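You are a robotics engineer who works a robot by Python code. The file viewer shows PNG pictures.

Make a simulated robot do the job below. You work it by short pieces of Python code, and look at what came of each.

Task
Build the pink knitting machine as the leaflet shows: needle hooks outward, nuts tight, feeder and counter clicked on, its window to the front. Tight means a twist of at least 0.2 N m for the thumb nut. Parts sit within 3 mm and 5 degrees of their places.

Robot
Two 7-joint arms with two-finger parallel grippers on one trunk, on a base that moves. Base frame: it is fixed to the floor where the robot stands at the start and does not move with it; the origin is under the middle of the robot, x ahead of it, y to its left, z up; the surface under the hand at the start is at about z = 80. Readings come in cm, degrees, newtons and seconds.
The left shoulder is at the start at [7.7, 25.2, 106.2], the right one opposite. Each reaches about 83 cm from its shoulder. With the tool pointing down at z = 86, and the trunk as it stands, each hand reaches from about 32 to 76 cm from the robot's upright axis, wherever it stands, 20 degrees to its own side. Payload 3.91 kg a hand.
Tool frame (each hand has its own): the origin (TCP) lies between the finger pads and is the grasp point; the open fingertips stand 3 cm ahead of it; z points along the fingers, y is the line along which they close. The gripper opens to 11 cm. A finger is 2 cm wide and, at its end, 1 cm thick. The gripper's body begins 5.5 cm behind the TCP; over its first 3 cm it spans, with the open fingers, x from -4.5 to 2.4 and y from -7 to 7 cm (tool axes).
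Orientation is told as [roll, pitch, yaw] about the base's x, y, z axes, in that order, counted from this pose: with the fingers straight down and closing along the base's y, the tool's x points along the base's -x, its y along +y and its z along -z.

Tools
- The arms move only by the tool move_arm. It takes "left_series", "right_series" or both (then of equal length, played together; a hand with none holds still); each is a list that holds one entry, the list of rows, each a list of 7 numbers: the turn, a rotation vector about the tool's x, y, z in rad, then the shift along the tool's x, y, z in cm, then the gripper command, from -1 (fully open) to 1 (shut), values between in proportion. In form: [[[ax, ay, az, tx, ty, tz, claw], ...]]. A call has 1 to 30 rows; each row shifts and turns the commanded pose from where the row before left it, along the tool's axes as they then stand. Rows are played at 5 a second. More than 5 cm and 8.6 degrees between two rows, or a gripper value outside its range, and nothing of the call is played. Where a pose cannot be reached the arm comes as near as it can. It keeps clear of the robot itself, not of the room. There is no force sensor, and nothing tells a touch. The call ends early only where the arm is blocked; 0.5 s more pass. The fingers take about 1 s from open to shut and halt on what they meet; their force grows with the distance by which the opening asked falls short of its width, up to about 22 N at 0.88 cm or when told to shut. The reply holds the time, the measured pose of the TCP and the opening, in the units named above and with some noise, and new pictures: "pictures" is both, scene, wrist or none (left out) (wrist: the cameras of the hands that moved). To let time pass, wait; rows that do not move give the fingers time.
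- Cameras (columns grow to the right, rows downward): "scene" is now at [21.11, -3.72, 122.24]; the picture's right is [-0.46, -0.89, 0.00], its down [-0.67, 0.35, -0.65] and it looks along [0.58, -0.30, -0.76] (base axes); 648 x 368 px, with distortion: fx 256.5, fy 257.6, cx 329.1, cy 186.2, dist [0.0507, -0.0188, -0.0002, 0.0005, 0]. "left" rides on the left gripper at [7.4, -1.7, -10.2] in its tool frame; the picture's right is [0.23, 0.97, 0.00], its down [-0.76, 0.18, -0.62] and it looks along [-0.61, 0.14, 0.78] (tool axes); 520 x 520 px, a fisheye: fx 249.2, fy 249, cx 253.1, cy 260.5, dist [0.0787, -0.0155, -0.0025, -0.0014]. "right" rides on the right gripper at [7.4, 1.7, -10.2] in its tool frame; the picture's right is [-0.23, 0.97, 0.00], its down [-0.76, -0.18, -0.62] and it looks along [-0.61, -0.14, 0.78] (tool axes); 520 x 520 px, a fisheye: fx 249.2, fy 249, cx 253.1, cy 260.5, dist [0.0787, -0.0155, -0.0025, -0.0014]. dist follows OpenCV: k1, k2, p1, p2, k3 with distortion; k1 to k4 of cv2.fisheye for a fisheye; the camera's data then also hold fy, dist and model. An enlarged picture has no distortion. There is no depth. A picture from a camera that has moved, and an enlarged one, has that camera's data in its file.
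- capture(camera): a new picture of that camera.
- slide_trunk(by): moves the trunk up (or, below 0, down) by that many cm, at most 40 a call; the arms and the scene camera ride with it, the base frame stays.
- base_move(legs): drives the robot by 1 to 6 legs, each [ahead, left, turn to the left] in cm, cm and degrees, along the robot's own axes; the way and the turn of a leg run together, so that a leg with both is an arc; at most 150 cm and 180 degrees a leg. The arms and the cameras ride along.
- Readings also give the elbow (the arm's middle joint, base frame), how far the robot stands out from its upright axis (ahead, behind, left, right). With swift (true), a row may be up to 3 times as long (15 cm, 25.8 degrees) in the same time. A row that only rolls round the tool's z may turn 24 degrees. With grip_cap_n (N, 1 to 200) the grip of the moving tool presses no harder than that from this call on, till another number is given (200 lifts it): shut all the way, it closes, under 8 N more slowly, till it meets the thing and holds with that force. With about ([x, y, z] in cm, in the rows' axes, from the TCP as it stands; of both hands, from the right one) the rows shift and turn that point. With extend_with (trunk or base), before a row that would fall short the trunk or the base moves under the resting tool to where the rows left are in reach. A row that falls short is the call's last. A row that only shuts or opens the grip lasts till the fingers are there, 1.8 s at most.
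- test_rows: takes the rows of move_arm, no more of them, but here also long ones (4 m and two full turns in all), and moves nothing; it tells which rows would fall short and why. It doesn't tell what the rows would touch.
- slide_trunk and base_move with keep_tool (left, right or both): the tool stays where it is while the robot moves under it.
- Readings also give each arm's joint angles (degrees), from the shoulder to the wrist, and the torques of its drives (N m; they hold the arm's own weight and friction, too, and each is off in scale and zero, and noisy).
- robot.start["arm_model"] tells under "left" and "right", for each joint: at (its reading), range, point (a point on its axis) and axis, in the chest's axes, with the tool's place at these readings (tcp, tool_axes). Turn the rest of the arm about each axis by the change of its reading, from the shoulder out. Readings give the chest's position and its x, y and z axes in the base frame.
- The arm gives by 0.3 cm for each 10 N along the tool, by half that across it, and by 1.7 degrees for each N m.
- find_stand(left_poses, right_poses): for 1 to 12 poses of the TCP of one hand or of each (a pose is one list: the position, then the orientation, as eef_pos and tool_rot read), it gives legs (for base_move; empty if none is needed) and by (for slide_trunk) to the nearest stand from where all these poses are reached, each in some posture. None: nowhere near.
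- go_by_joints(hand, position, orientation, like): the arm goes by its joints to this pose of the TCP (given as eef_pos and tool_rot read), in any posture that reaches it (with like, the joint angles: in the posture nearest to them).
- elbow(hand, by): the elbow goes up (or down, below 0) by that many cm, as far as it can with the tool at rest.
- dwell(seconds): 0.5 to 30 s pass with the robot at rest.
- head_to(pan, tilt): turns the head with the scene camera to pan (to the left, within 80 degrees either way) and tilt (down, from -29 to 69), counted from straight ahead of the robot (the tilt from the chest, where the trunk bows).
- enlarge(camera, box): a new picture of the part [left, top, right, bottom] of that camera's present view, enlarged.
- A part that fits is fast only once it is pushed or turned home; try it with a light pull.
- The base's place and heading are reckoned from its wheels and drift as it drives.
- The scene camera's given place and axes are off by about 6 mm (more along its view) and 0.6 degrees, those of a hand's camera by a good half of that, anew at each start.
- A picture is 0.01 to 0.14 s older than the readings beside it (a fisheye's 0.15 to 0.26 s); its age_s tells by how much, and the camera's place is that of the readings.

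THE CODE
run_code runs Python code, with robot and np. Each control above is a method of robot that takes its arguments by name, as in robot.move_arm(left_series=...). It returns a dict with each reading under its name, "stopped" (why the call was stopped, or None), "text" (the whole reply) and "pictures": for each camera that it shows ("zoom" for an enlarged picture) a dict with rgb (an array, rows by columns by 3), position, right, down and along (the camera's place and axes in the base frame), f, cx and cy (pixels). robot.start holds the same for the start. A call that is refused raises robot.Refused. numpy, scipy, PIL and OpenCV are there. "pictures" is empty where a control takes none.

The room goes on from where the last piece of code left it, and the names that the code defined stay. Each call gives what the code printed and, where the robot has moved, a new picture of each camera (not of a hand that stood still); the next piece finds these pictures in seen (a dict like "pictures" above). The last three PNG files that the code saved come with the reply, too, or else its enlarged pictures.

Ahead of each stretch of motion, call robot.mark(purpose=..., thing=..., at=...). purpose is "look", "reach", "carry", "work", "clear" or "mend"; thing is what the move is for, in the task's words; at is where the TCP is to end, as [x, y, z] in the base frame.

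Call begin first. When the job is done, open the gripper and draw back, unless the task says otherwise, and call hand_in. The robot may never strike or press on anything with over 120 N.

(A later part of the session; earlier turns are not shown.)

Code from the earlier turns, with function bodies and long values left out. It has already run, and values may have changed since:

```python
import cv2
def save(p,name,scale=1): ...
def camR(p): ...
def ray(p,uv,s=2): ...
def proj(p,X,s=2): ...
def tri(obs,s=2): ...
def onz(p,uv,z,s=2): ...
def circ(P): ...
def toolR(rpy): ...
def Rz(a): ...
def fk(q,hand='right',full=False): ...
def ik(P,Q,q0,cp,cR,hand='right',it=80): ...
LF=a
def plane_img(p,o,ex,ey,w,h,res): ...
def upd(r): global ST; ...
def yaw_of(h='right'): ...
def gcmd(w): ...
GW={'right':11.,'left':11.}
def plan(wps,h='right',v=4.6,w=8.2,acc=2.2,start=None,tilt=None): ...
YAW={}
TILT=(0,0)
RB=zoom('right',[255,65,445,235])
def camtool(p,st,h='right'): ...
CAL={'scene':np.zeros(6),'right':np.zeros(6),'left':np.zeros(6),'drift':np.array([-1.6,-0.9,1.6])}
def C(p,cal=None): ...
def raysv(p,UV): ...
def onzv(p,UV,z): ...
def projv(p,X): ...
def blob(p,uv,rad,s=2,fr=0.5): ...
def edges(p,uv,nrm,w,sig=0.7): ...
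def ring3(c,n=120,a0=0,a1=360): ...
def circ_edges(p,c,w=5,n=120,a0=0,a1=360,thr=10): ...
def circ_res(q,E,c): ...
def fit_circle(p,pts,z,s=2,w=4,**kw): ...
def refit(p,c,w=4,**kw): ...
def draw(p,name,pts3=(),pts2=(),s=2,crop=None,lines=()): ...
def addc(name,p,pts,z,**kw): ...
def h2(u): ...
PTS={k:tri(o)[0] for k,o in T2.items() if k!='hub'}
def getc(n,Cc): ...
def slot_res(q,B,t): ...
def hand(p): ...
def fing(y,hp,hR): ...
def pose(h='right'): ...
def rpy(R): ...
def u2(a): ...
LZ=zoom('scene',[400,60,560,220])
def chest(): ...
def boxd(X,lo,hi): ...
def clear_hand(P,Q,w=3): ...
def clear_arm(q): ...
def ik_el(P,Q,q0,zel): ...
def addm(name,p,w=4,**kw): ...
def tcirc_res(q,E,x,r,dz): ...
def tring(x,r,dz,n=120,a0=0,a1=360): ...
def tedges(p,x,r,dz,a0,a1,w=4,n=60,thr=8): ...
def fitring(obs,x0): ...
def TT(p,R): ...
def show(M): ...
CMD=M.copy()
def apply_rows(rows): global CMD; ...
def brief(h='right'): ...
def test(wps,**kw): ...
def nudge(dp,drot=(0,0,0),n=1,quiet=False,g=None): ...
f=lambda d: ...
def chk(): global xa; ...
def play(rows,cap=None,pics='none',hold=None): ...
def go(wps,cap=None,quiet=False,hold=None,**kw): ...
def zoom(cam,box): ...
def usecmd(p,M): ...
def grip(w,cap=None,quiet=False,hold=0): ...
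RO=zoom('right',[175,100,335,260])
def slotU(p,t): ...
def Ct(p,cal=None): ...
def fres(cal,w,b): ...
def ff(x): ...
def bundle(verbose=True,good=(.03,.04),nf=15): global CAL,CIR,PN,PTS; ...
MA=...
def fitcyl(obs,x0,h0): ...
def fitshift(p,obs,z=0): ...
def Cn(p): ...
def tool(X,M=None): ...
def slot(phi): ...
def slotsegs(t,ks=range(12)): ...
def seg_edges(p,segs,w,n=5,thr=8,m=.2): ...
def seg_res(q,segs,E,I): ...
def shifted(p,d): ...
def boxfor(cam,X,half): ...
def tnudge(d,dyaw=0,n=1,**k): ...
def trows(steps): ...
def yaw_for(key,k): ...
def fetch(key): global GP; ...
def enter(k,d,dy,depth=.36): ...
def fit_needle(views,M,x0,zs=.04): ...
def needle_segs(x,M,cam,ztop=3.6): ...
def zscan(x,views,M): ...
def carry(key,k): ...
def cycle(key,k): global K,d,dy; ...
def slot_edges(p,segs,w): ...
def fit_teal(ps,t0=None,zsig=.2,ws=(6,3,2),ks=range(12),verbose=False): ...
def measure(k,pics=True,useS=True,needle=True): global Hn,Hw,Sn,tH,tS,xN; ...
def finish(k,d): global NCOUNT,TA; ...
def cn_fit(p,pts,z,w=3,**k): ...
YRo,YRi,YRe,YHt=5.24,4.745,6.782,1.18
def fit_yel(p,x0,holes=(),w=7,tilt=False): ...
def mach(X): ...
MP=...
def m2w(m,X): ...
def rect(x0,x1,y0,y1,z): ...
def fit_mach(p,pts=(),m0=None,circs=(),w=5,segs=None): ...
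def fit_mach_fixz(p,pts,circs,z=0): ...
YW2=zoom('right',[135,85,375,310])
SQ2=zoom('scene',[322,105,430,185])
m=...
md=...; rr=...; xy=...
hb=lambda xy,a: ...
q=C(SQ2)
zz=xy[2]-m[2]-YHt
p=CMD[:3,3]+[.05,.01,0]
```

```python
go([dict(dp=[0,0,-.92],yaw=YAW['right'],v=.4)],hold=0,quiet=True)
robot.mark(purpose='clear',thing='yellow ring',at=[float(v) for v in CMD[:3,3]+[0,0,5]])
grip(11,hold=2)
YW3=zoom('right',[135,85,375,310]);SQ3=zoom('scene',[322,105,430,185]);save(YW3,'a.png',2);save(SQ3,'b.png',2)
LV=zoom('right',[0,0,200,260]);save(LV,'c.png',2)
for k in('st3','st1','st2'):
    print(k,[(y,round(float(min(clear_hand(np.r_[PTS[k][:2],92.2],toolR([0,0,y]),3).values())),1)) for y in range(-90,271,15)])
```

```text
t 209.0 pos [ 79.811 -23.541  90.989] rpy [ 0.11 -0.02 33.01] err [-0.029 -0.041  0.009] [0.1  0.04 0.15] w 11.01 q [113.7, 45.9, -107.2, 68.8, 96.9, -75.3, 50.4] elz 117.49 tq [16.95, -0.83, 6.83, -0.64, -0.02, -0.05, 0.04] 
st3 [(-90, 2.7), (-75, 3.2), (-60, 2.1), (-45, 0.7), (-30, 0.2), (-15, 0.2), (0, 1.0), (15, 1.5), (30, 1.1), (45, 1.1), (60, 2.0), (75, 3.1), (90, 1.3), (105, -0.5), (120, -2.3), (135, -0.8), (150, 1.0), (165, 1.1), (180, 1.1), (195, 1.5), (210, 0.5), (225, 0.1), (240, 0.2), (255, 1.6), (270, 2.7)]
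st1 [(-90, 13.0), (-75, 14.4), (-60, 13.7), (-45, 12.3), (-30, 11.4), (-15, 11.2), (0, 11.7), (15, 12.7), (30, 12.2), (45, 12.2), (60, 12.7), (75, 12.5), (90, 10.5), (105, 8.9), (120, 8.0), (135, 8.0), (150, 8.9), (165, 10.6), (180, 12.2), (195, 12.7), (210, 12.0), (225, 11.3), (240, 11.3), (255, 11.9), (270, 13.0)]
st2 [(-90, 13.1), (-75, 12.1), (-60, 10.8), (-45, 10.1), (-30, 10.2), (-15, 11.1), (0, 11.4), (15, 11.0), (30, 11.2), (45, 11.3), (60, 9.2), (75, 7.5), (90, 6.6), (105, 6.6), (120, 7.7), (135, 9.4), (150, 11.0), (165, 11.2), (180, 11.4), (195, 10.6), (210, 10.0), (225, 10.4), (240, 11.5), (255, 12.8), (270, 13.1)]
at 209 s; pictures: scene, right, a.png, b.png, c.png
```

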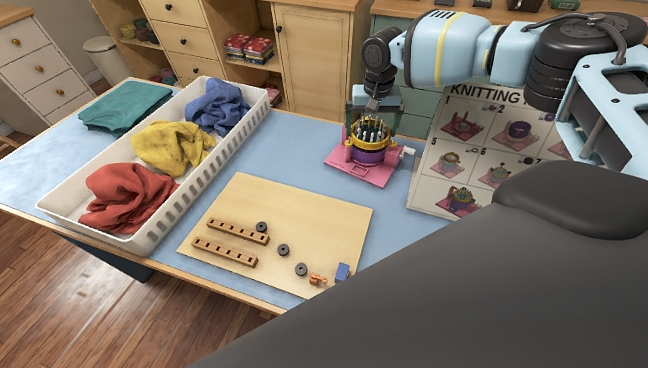

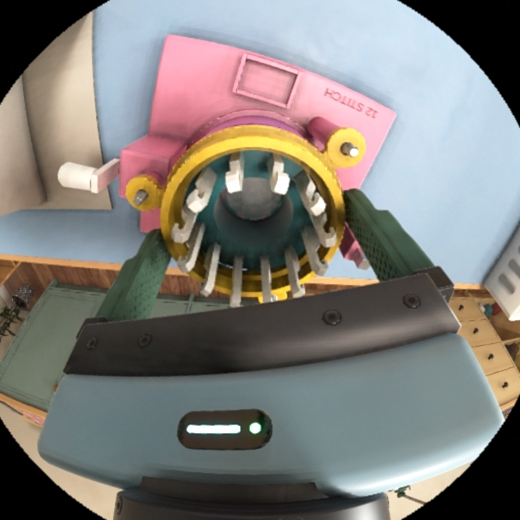

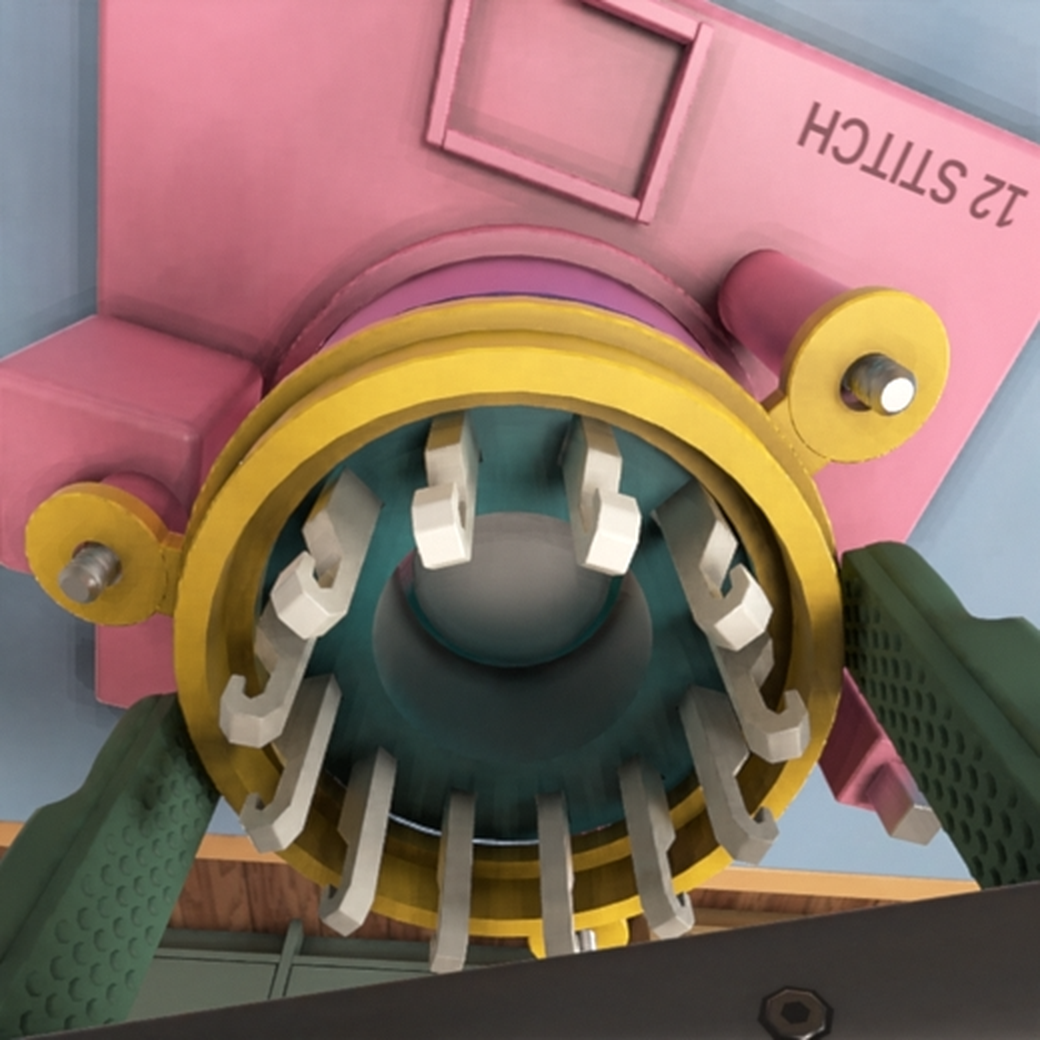

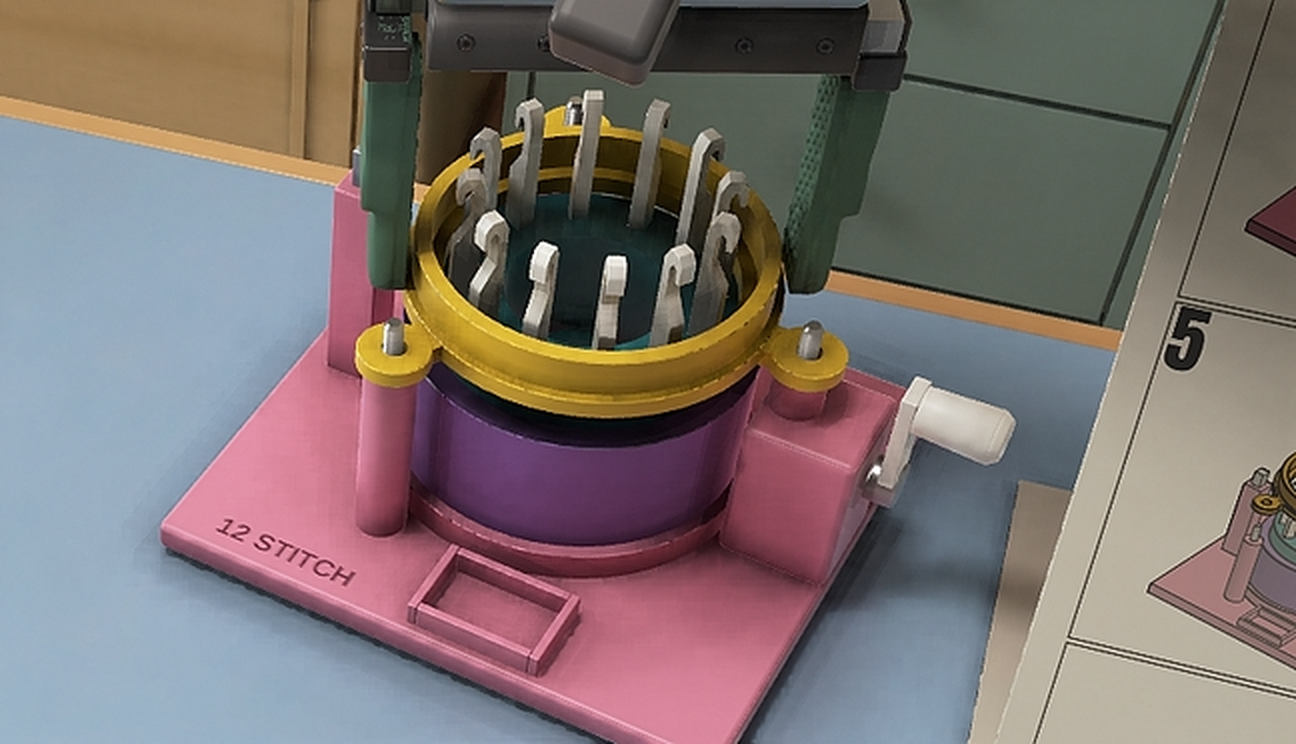

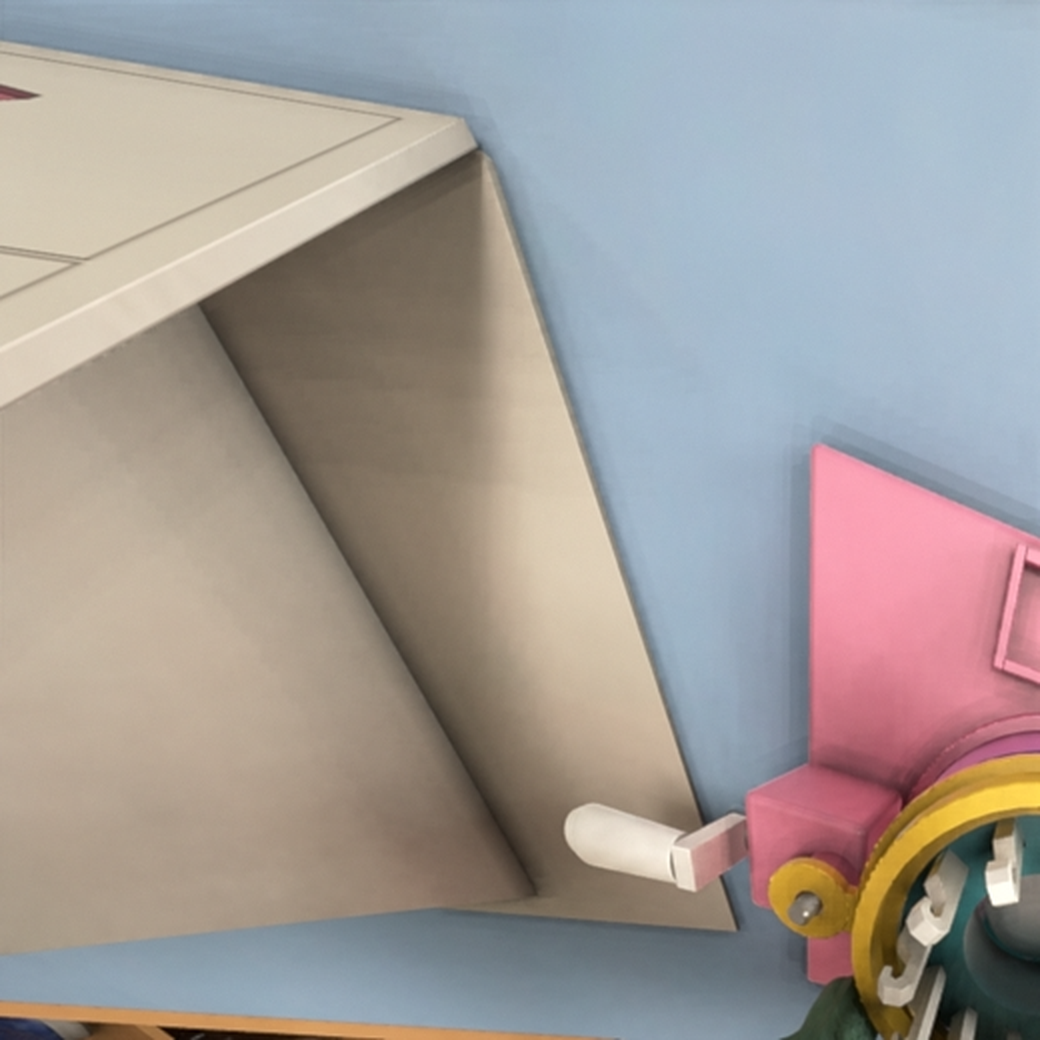

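```python
m=fit_mach(YW3,[('st1',h2((897,394)),3),('st3',h2((77,583)),3)],m0=np.r_[79.78,-23.45,-.15,MA],circs=[(0,0,82.213,5.835,180,250,30),(0,0,84.006,2.1,-60,130,40)])
xy,md,rr=fit_yel(YW3,[79.79,-23.49,89.0,30+MA,0,0],[(120,h2((868,380))),(240,h2((97,560)))],tilt=True);print(xy,md,rr,'top rel',xy[2]-m[2])
q=C(SQ3)
def zover(q,u,xy_):
    o,dd=ray(q,u);t_=((np.array(xy_)-o[:2])@dd[:2])/(dd[:2]@dd[:2]);return (o+dd*t_)[2]
print('stud top',zover(q,(393,321),PTS['st1'][:2]),'ear top',zover(q,(393,351),PTS['st1'][:2]),zover(q,(811,324),PTS['st3'][:2]),zover(q,(809,354),PTS['st3'][:2]))
W=onzv(Cn(RO),h2([(883,204),(939,187),(980,143),(1001,88),(997,27),(835,189),(805,147),(801,89),(815,33)]),82.22);print('nut R',np.linalg.norm(W[:,:2]-onzv(Cn(RO),h2((900,88)),82.22)[:,:2],axis=1))
W=onzv(Cn(RO),h2([(873,90),(927,86),(903,55),(897,121)]),82.22);print('hole',np.linalg.norm(W[0]-W[1]),np.linalg.norm(W[2]-W[3]))
for k,u in(('front',(465,119)),('back',(480,148))):print(k,onz(C(LV),u,80.9 if k=='front' else 80.7))
# leaflet edge: plane through the hand camera's view of it, cut with the scene ray of the top corner
q=C(LV);o,d1=ray(q,(465,119));_,d2=ray(q,(0,357));n_=np.cross(d1,d2)
LZ2=zoom('scene',[425,65,485,125]);save(LZ2,'a.png',1.5)
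```

```text
mach [ 79.767 -23.442   0.022   3.566] med 0.49 pts [[0.0, -0.6], [-4.5, 6.3]]
[ 79.794 -23.457  89.2    32.871  -0.028  -0.103] 0.25340199003641717 [ 0.776 -0.    -1.222  1.386] top rel 89.17777482032173
stud top 89.15828476711192 ear top 88.04361209935685 89.13539551553498 88.05726179108089
nut R [1.269 1.285 1.281 1.279 1.257 1.282 1.284 1.252 1.285]
hole 0.6776757577982286 0.6923608027095473
front [ 68.708 -40.346  80.9  ]
back [ 68.937 -40.297  80.7  ]
at 209 s; pictures: a.png
```

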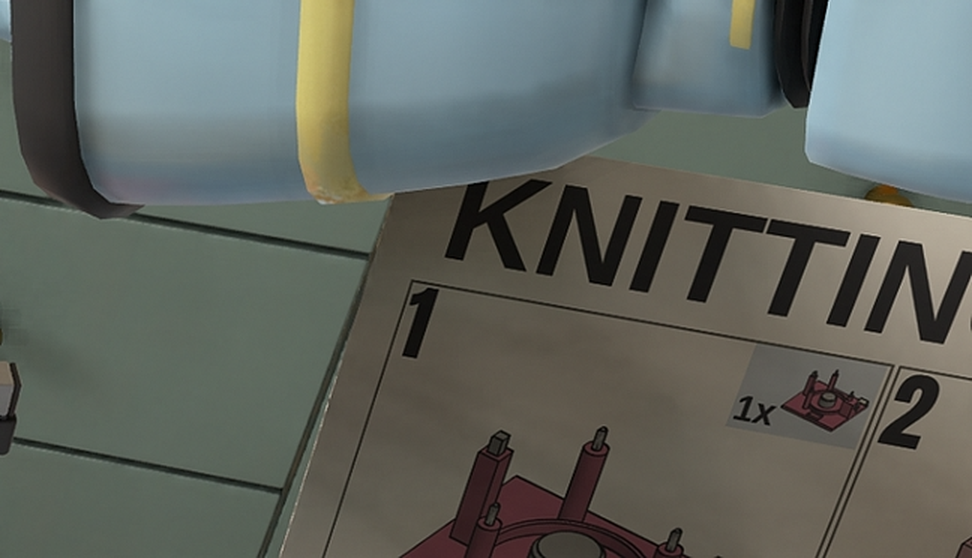

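```python
SCa=zoom('scene',[250,225,360,292]);save(SCa,'a.png',1.5)
p=robot.capture(camera='scene')['pictures']['scene'];save(p,'b.png',2)
p2=robot.capture(camera='right')['pictures']['right'];save(p2,'c.png',2)
print(SCa['rgb'].shape)
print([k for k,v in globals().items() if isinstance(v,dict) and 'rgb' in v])
import os;print(sorted(os.listdir('.')))
print(TILT, CAL)
```

```text
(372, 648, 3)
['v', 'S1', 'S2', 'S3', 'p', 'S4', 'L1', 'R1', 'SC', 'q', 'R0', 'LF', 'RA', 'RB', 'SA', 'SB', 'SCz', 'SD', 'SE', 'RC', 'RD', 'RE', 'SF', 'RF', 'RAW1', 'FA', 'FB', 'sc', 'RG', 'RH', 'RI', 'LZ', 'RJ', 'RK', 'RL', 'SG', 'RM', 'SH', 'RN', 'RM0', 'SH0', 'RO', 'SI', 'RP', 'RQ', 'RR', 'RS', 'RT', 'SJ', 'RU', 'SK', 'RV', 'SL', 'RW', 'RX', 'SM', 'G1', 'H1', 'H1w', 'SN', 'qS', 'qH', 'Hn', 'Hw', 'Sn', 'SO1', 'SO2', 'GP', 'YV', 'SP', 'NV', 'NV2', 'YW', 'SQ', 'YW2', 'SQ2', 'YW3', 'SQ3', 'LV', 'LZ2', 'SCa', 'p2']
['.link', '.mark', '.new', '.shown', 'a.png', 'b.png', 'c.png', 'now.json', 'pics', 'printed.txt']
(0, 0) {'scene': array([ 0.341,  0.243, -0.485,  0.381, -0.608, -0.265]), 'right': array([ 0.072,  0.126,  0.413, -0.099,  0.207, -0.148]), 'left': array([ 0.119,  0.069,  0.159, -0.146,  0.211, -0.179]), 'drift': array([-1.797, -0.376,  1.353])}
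at 209 s; pictures: a.png, b.png, c.png
```

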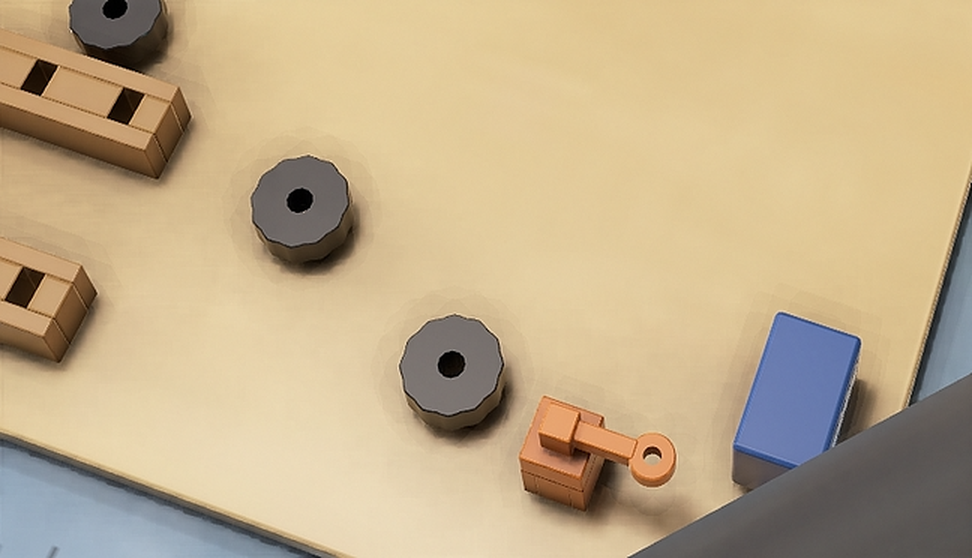

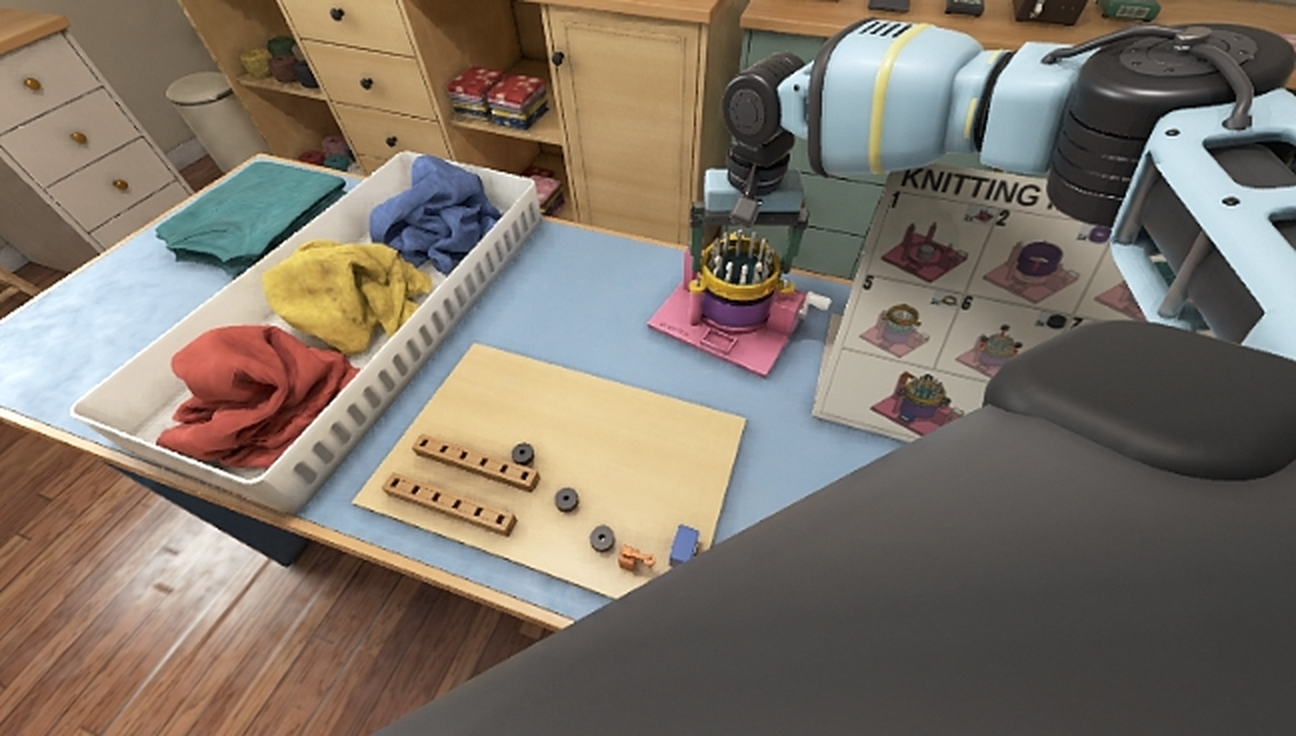

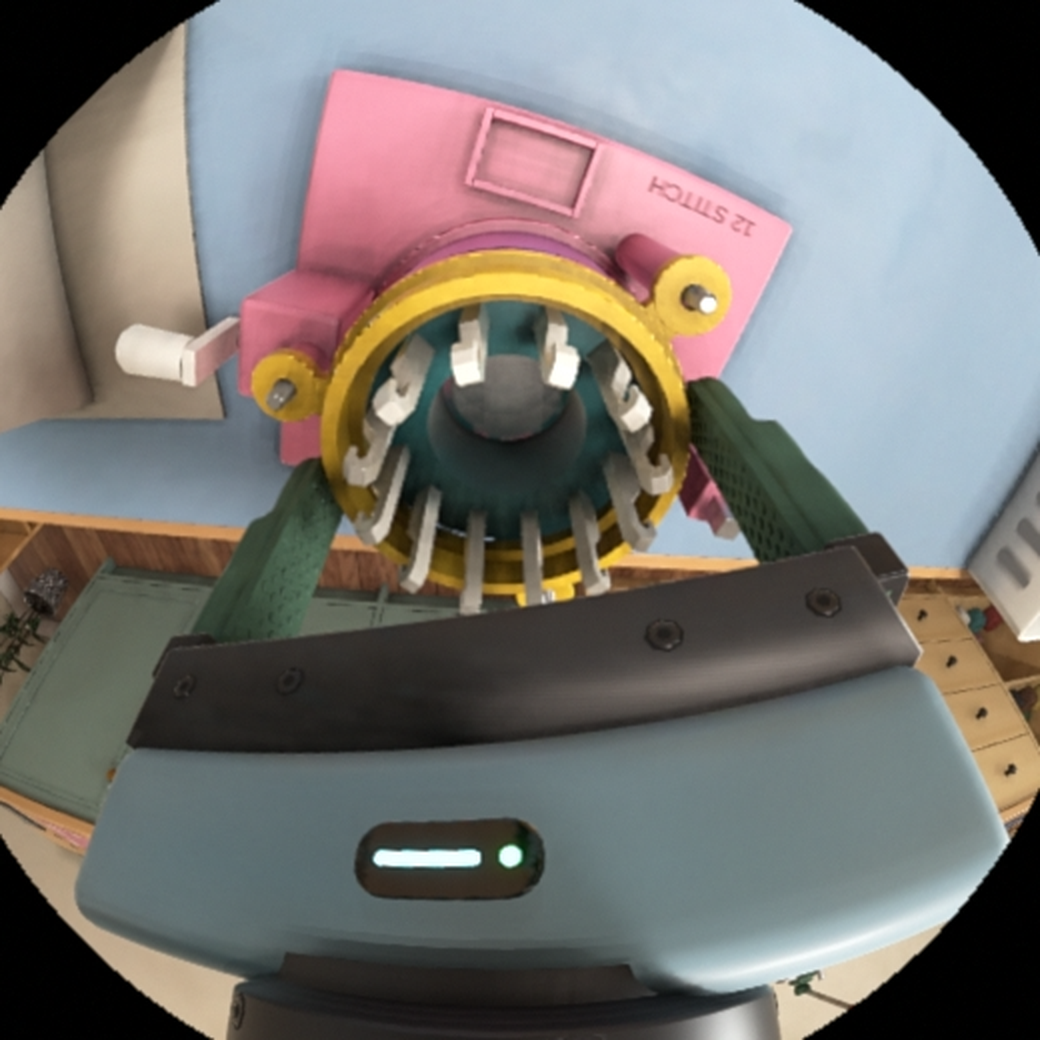

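```python
save(LF,'a.png',2);save(LZ,'b.png',2);save(zoom('scene',[420,150,500,215]),'c.png',2)
```

```text
at 209 s; pictures: a.png, b.png, c.png
```

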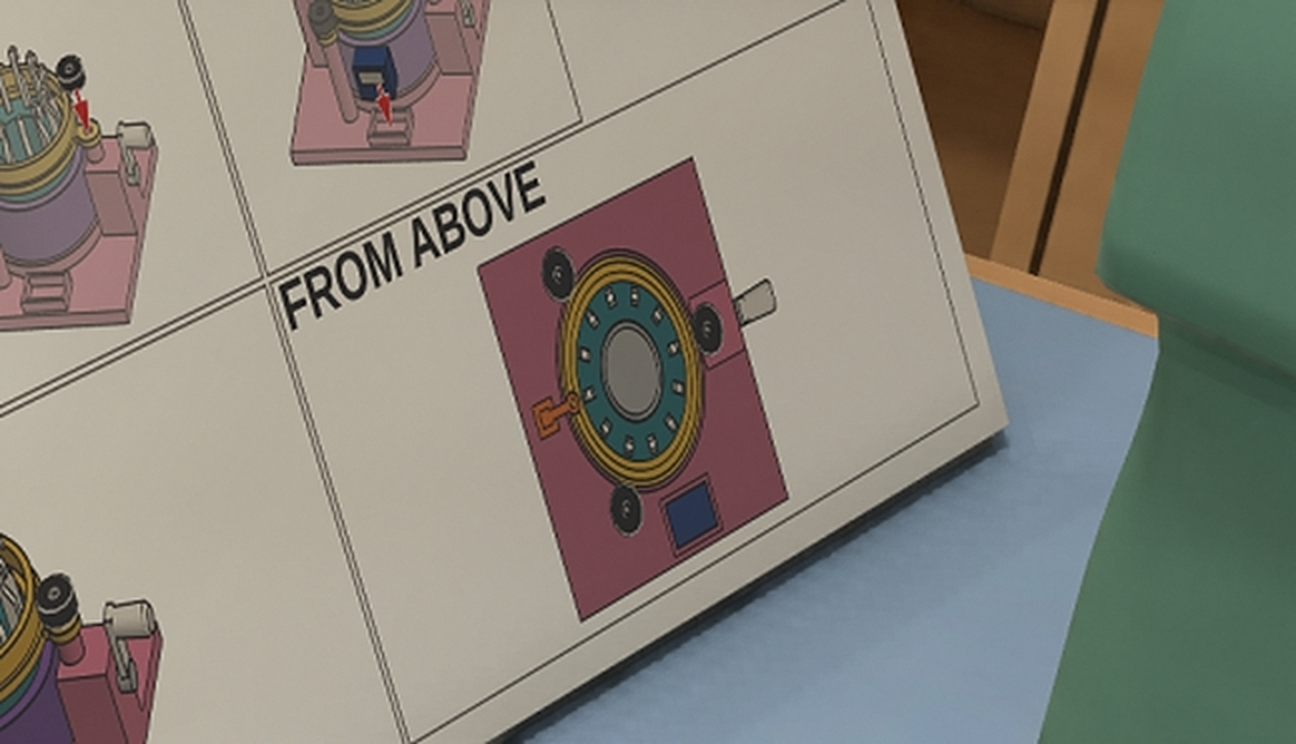

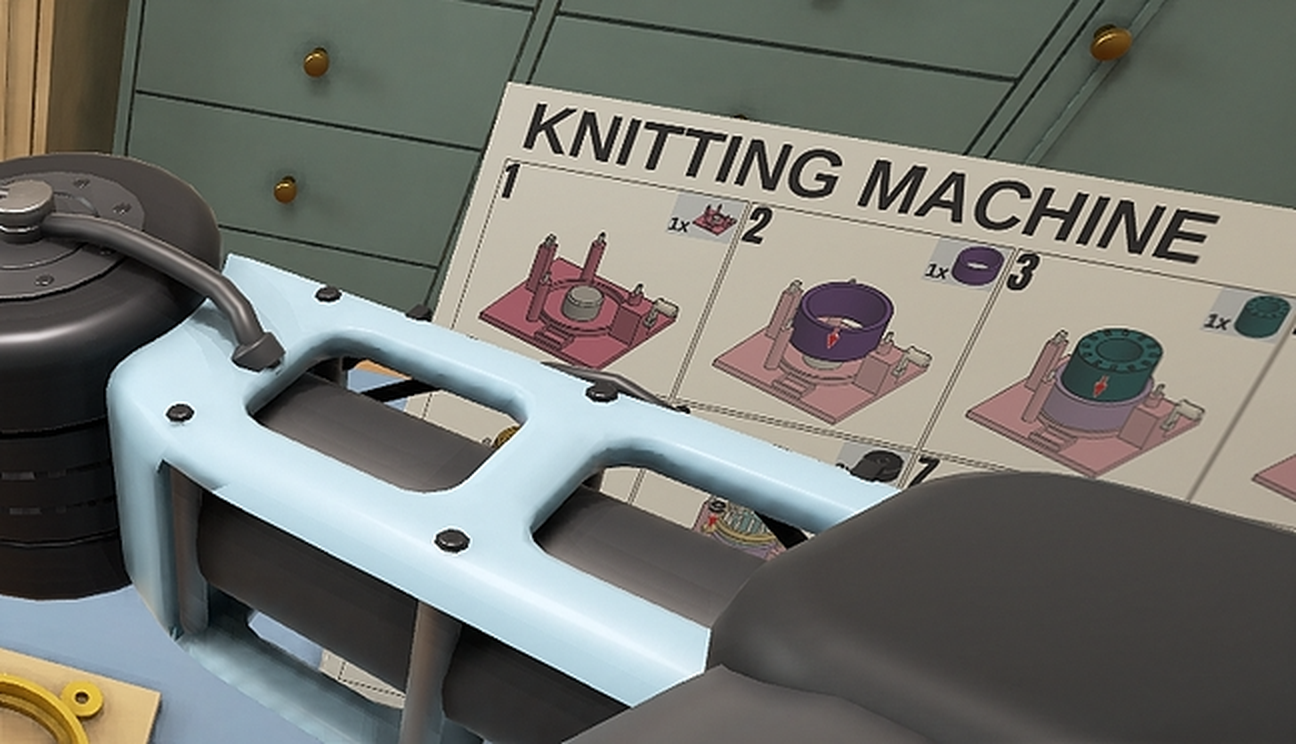

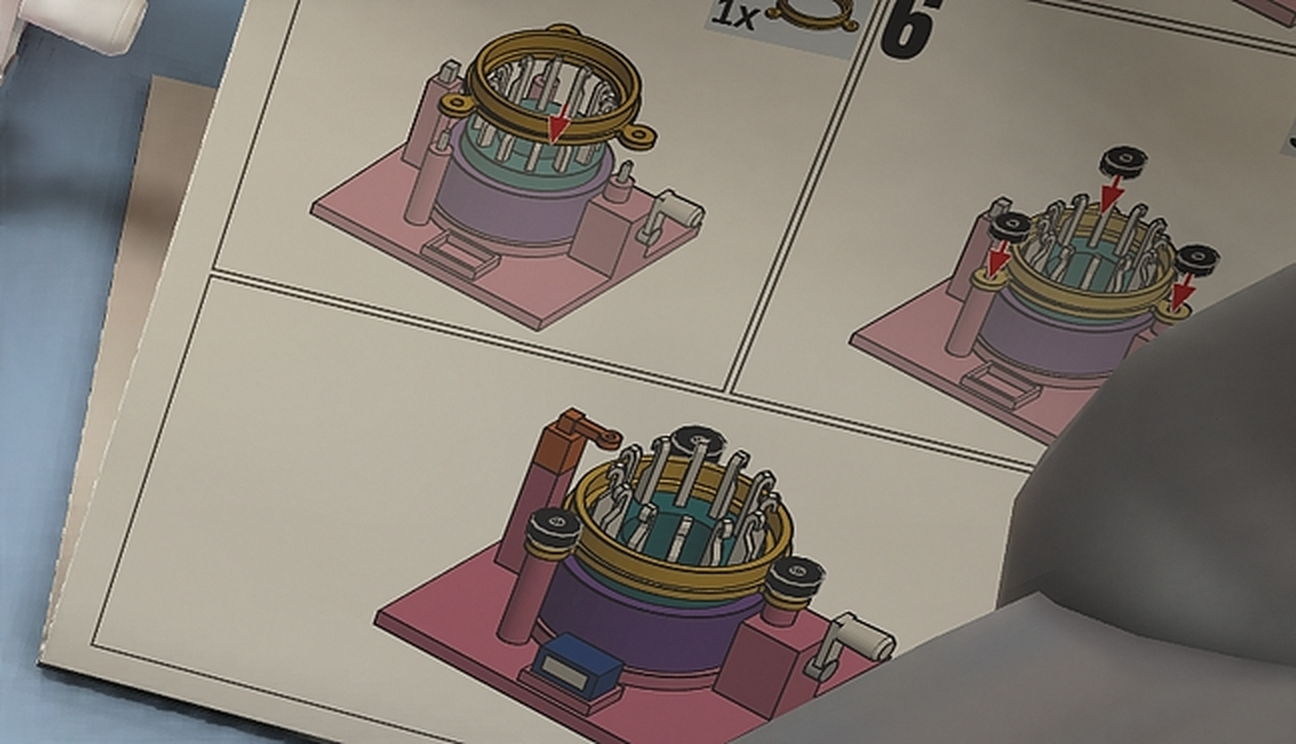

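```python
save(zoom('scene',[445,180,475,212]),'a.png',2)
save(zoom('scene',[272,238,312,280]),'b.png',2)
save(RB,'c.png',2)
```

```text
at 209 s; pictures: a.png, b.png, c.png
```

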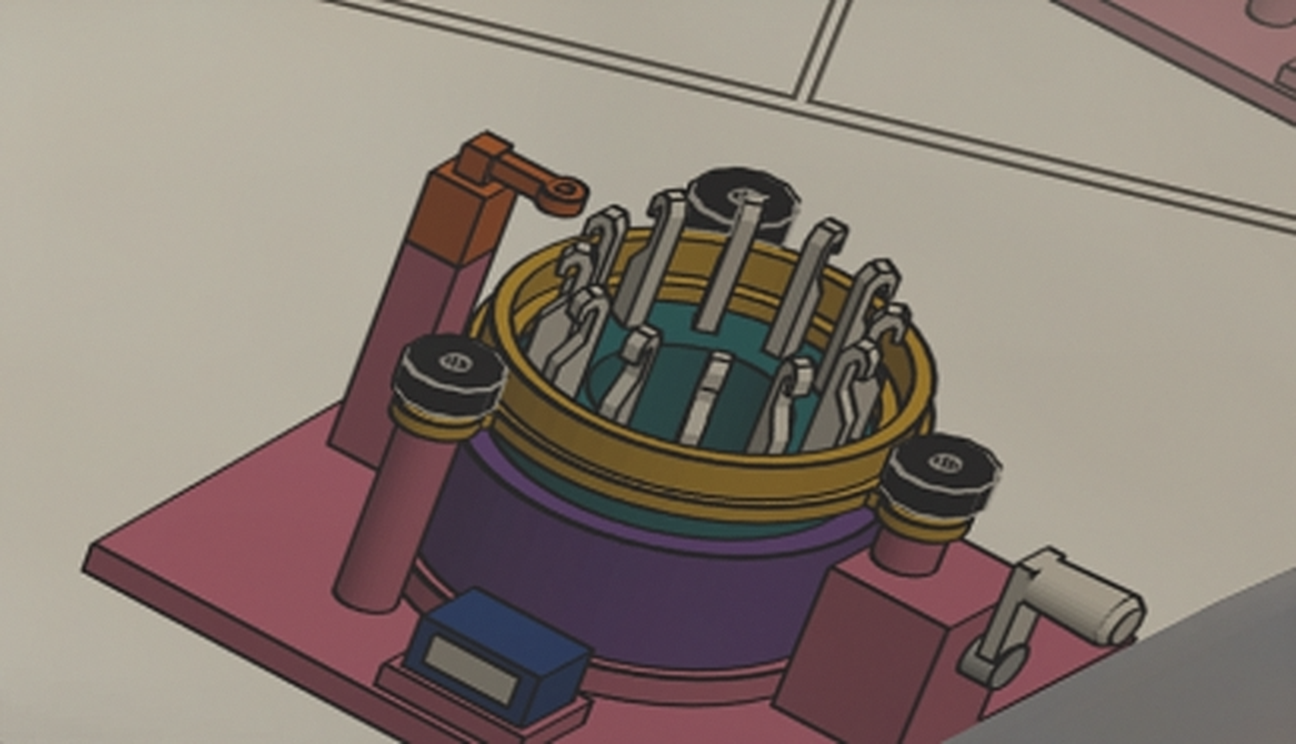

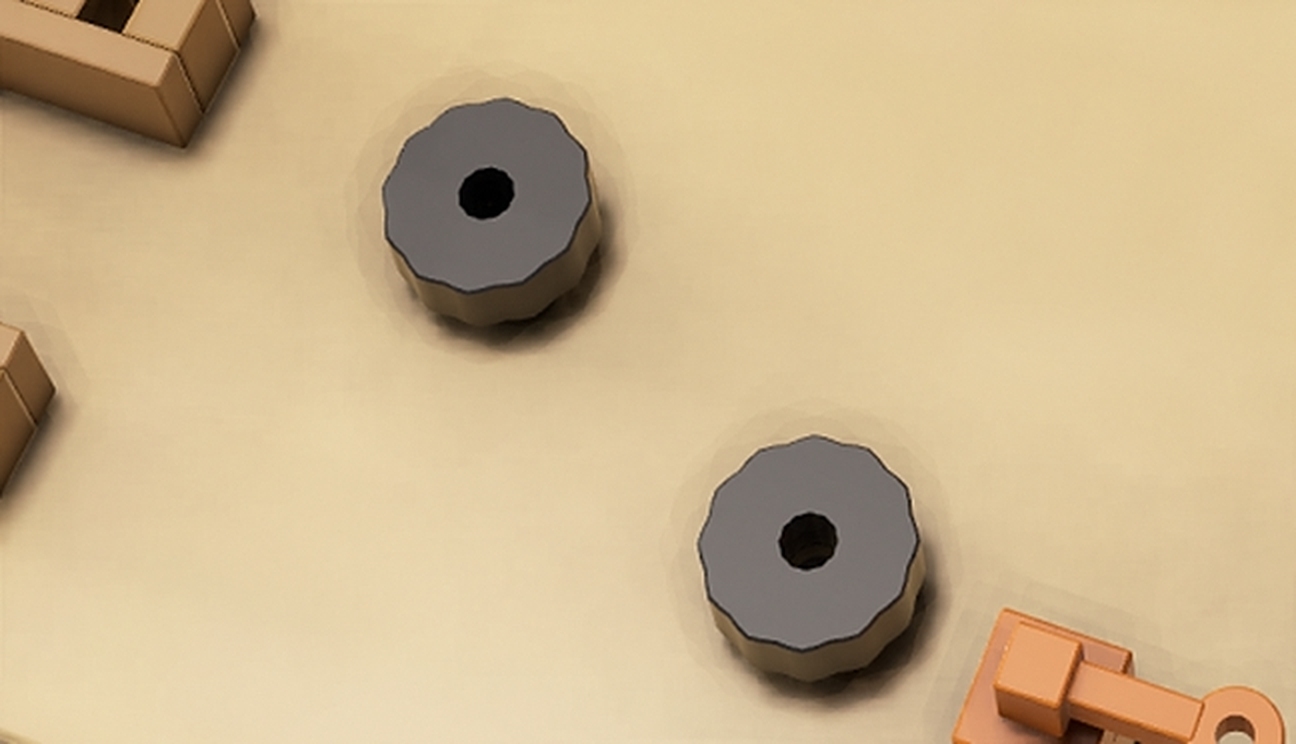

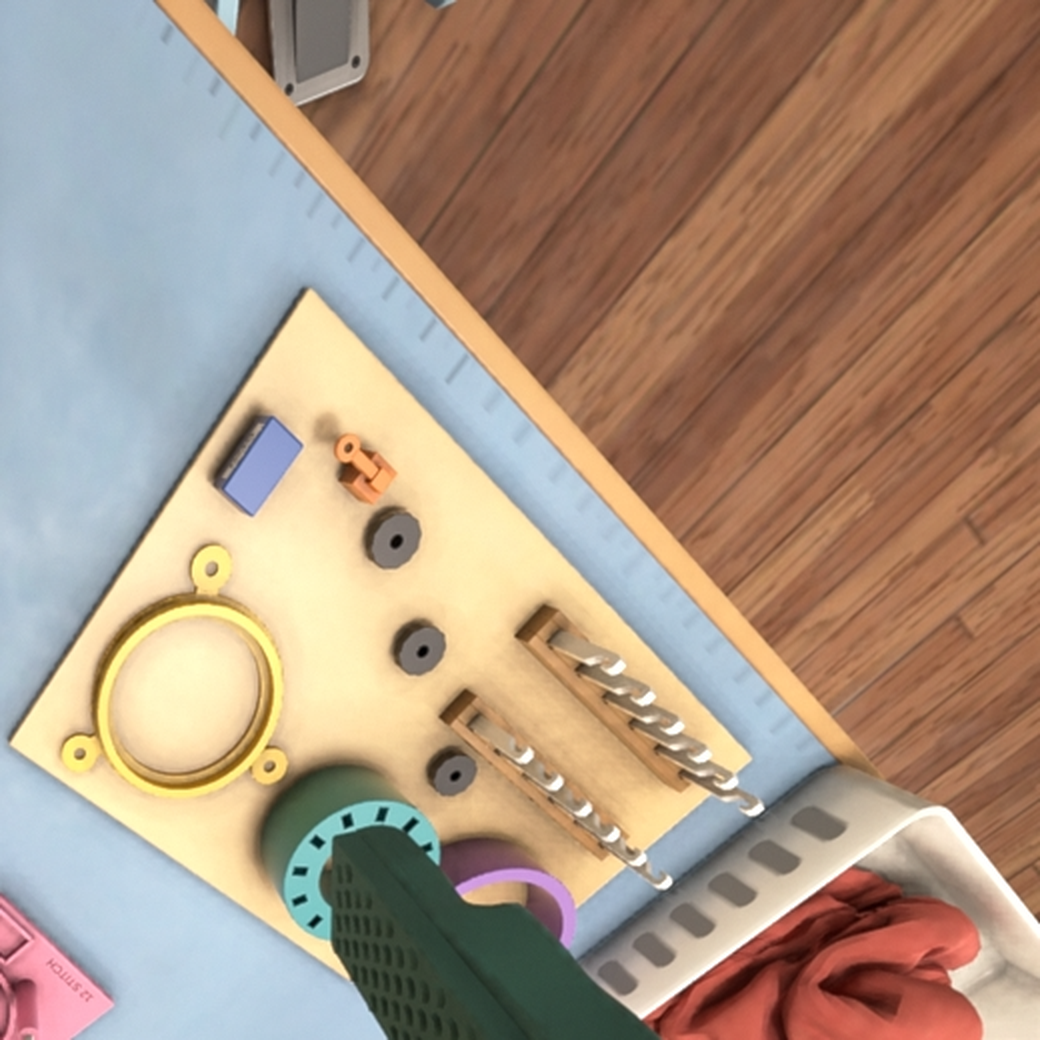

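```python
def nutfit(p,c0,z,name=None,R=1.28):
    """fit the top face of a nut in a rectified view: returns centre of the hole, phase of the vertices"""
    q=C(p);s=100;n=200
    gx,gy=np.meshgrid(np.arange(-n,n)/s,np.arange(-n,n)/s)
    X=np.c_[c0[0]+gx.ravel(),c0[1]-gy.ravel(),np.full(gx.size,z)]
    U=projv(q,X).astype(np.float32).reshape(2*n,2*n,2)
    im=cv2.remap(p['rgb'],U[...,0],U[...,1],cv2.INTER_CUBIC)
    return im
NS=zoom('scene',[272,238,312,280]);NS3=zoom('scene',[245,212,280,243])
ims=[nutfit(NS,(41.16,-28.99),82.22),nutfit(NS,(42.37,-23.06),82.22),nutfit(NS3,(43.85,-15.13),82.22)]
for im in ims:
    cv2.circle(im,(200,200),128,(255,0,0),1,cv2.LINE_AA);cv2.circle(im,(200,200),34,(255,0,0),1,cv2.LINE_AA)
save(np.hstack(ims),'a.png')
print(CMD[:3,3],YAW,GW)
wps=[dict(dp=[0,0,6.0],yaw=32.85,b=1.2,v=3),dict(p=[62,-23.3,97.5],yaw=25,g=6,b=8),dict(p=[41.95,-23.15,91],yaw=15,g=4,b=3),dict(p=[41.95,-23.15,87.2],yaw=15,g=4)]
test(wps)
```

```text
[ 79.84 -23.5   90.98] {'left': np.float64(20.0), 'right': np.float64(32.85422839103829)} {'right': 11, 'left': np.float64(11.0)}
13 every row is in reach
at 209 s; pictures: scene, a.png
```

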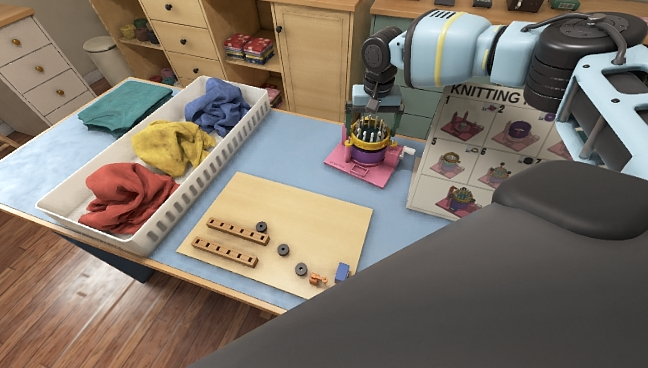

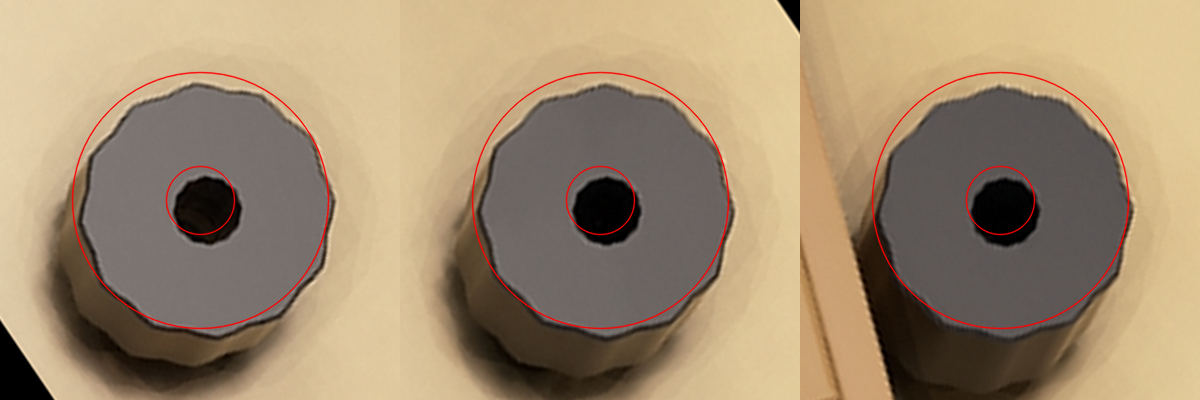

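```python
robot.mark(purpose='reach',thing='thumb nut',at=[41.85,-23.1,84.6])
go([dict(dp=[0,0,6.5],yaw=32.85,b=1.5,v=3),dict(p=[62,-23.3,97.5],yaw=25,g=6,b=8),dict(p=[41.85,-23.1,91],yaw=15,g=4,b=3),dict(p=[41.85,-23.1,86.4],yaw=15,g=4)])
N1=zoom('right',[195,120,305,230]);save(N1,'a.png',1.5)
Sx=zoom('scene',[322,105,430,185]);save(Sx,'b.png',1.5)
```

```text
t 212.3 pos [ 42.028 -23.247  86.662] rpy [-0.17  0.1  15.22] err [ 0.178 -0.147  0.262] [-0.19  0.05  0.22] w 4.03 q [111.9, 19.6, -111.7, 105.9, 83.7, -69.2, 133.9] elz 116.87 tq [15.68, 0.4, 7.42, 0.51, -0.02, -0.01, 0.0]
at 212 s; pictures: scene, right, a.png, b.png
```

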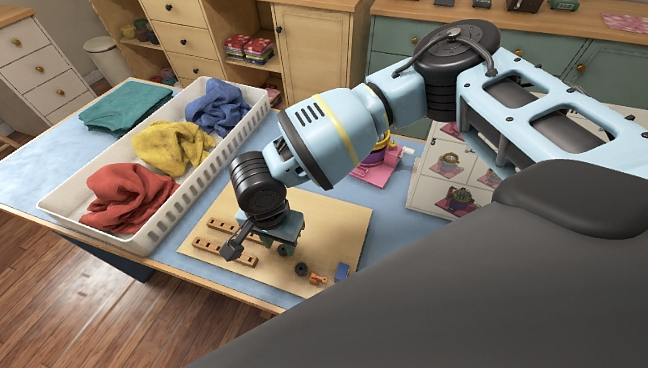

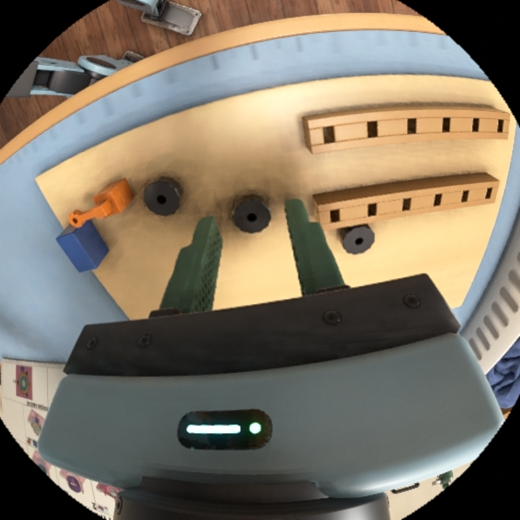

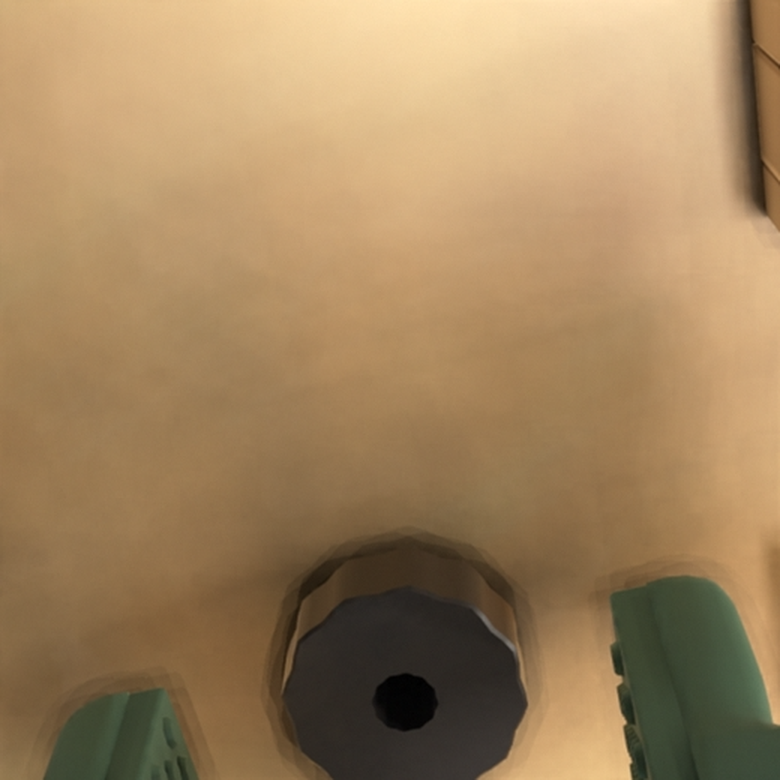

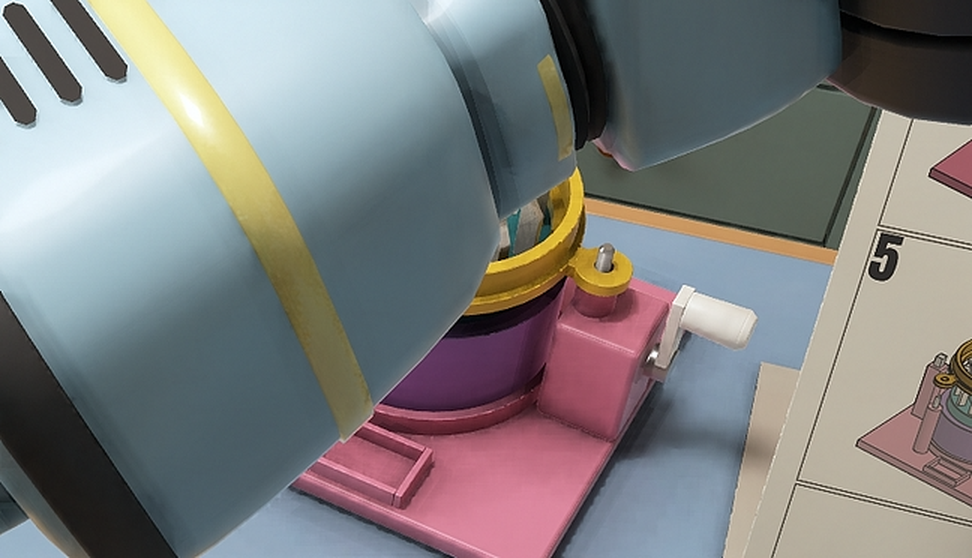

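```python
N1=zoom('right',[205,168,295,258]);save(N1,'a.png',2)
FV1=zoom('right',[40,160,160,280]);save(FV1,'b.png',2)
```

```text
at 212 s; pictures: a.png, b.png
```

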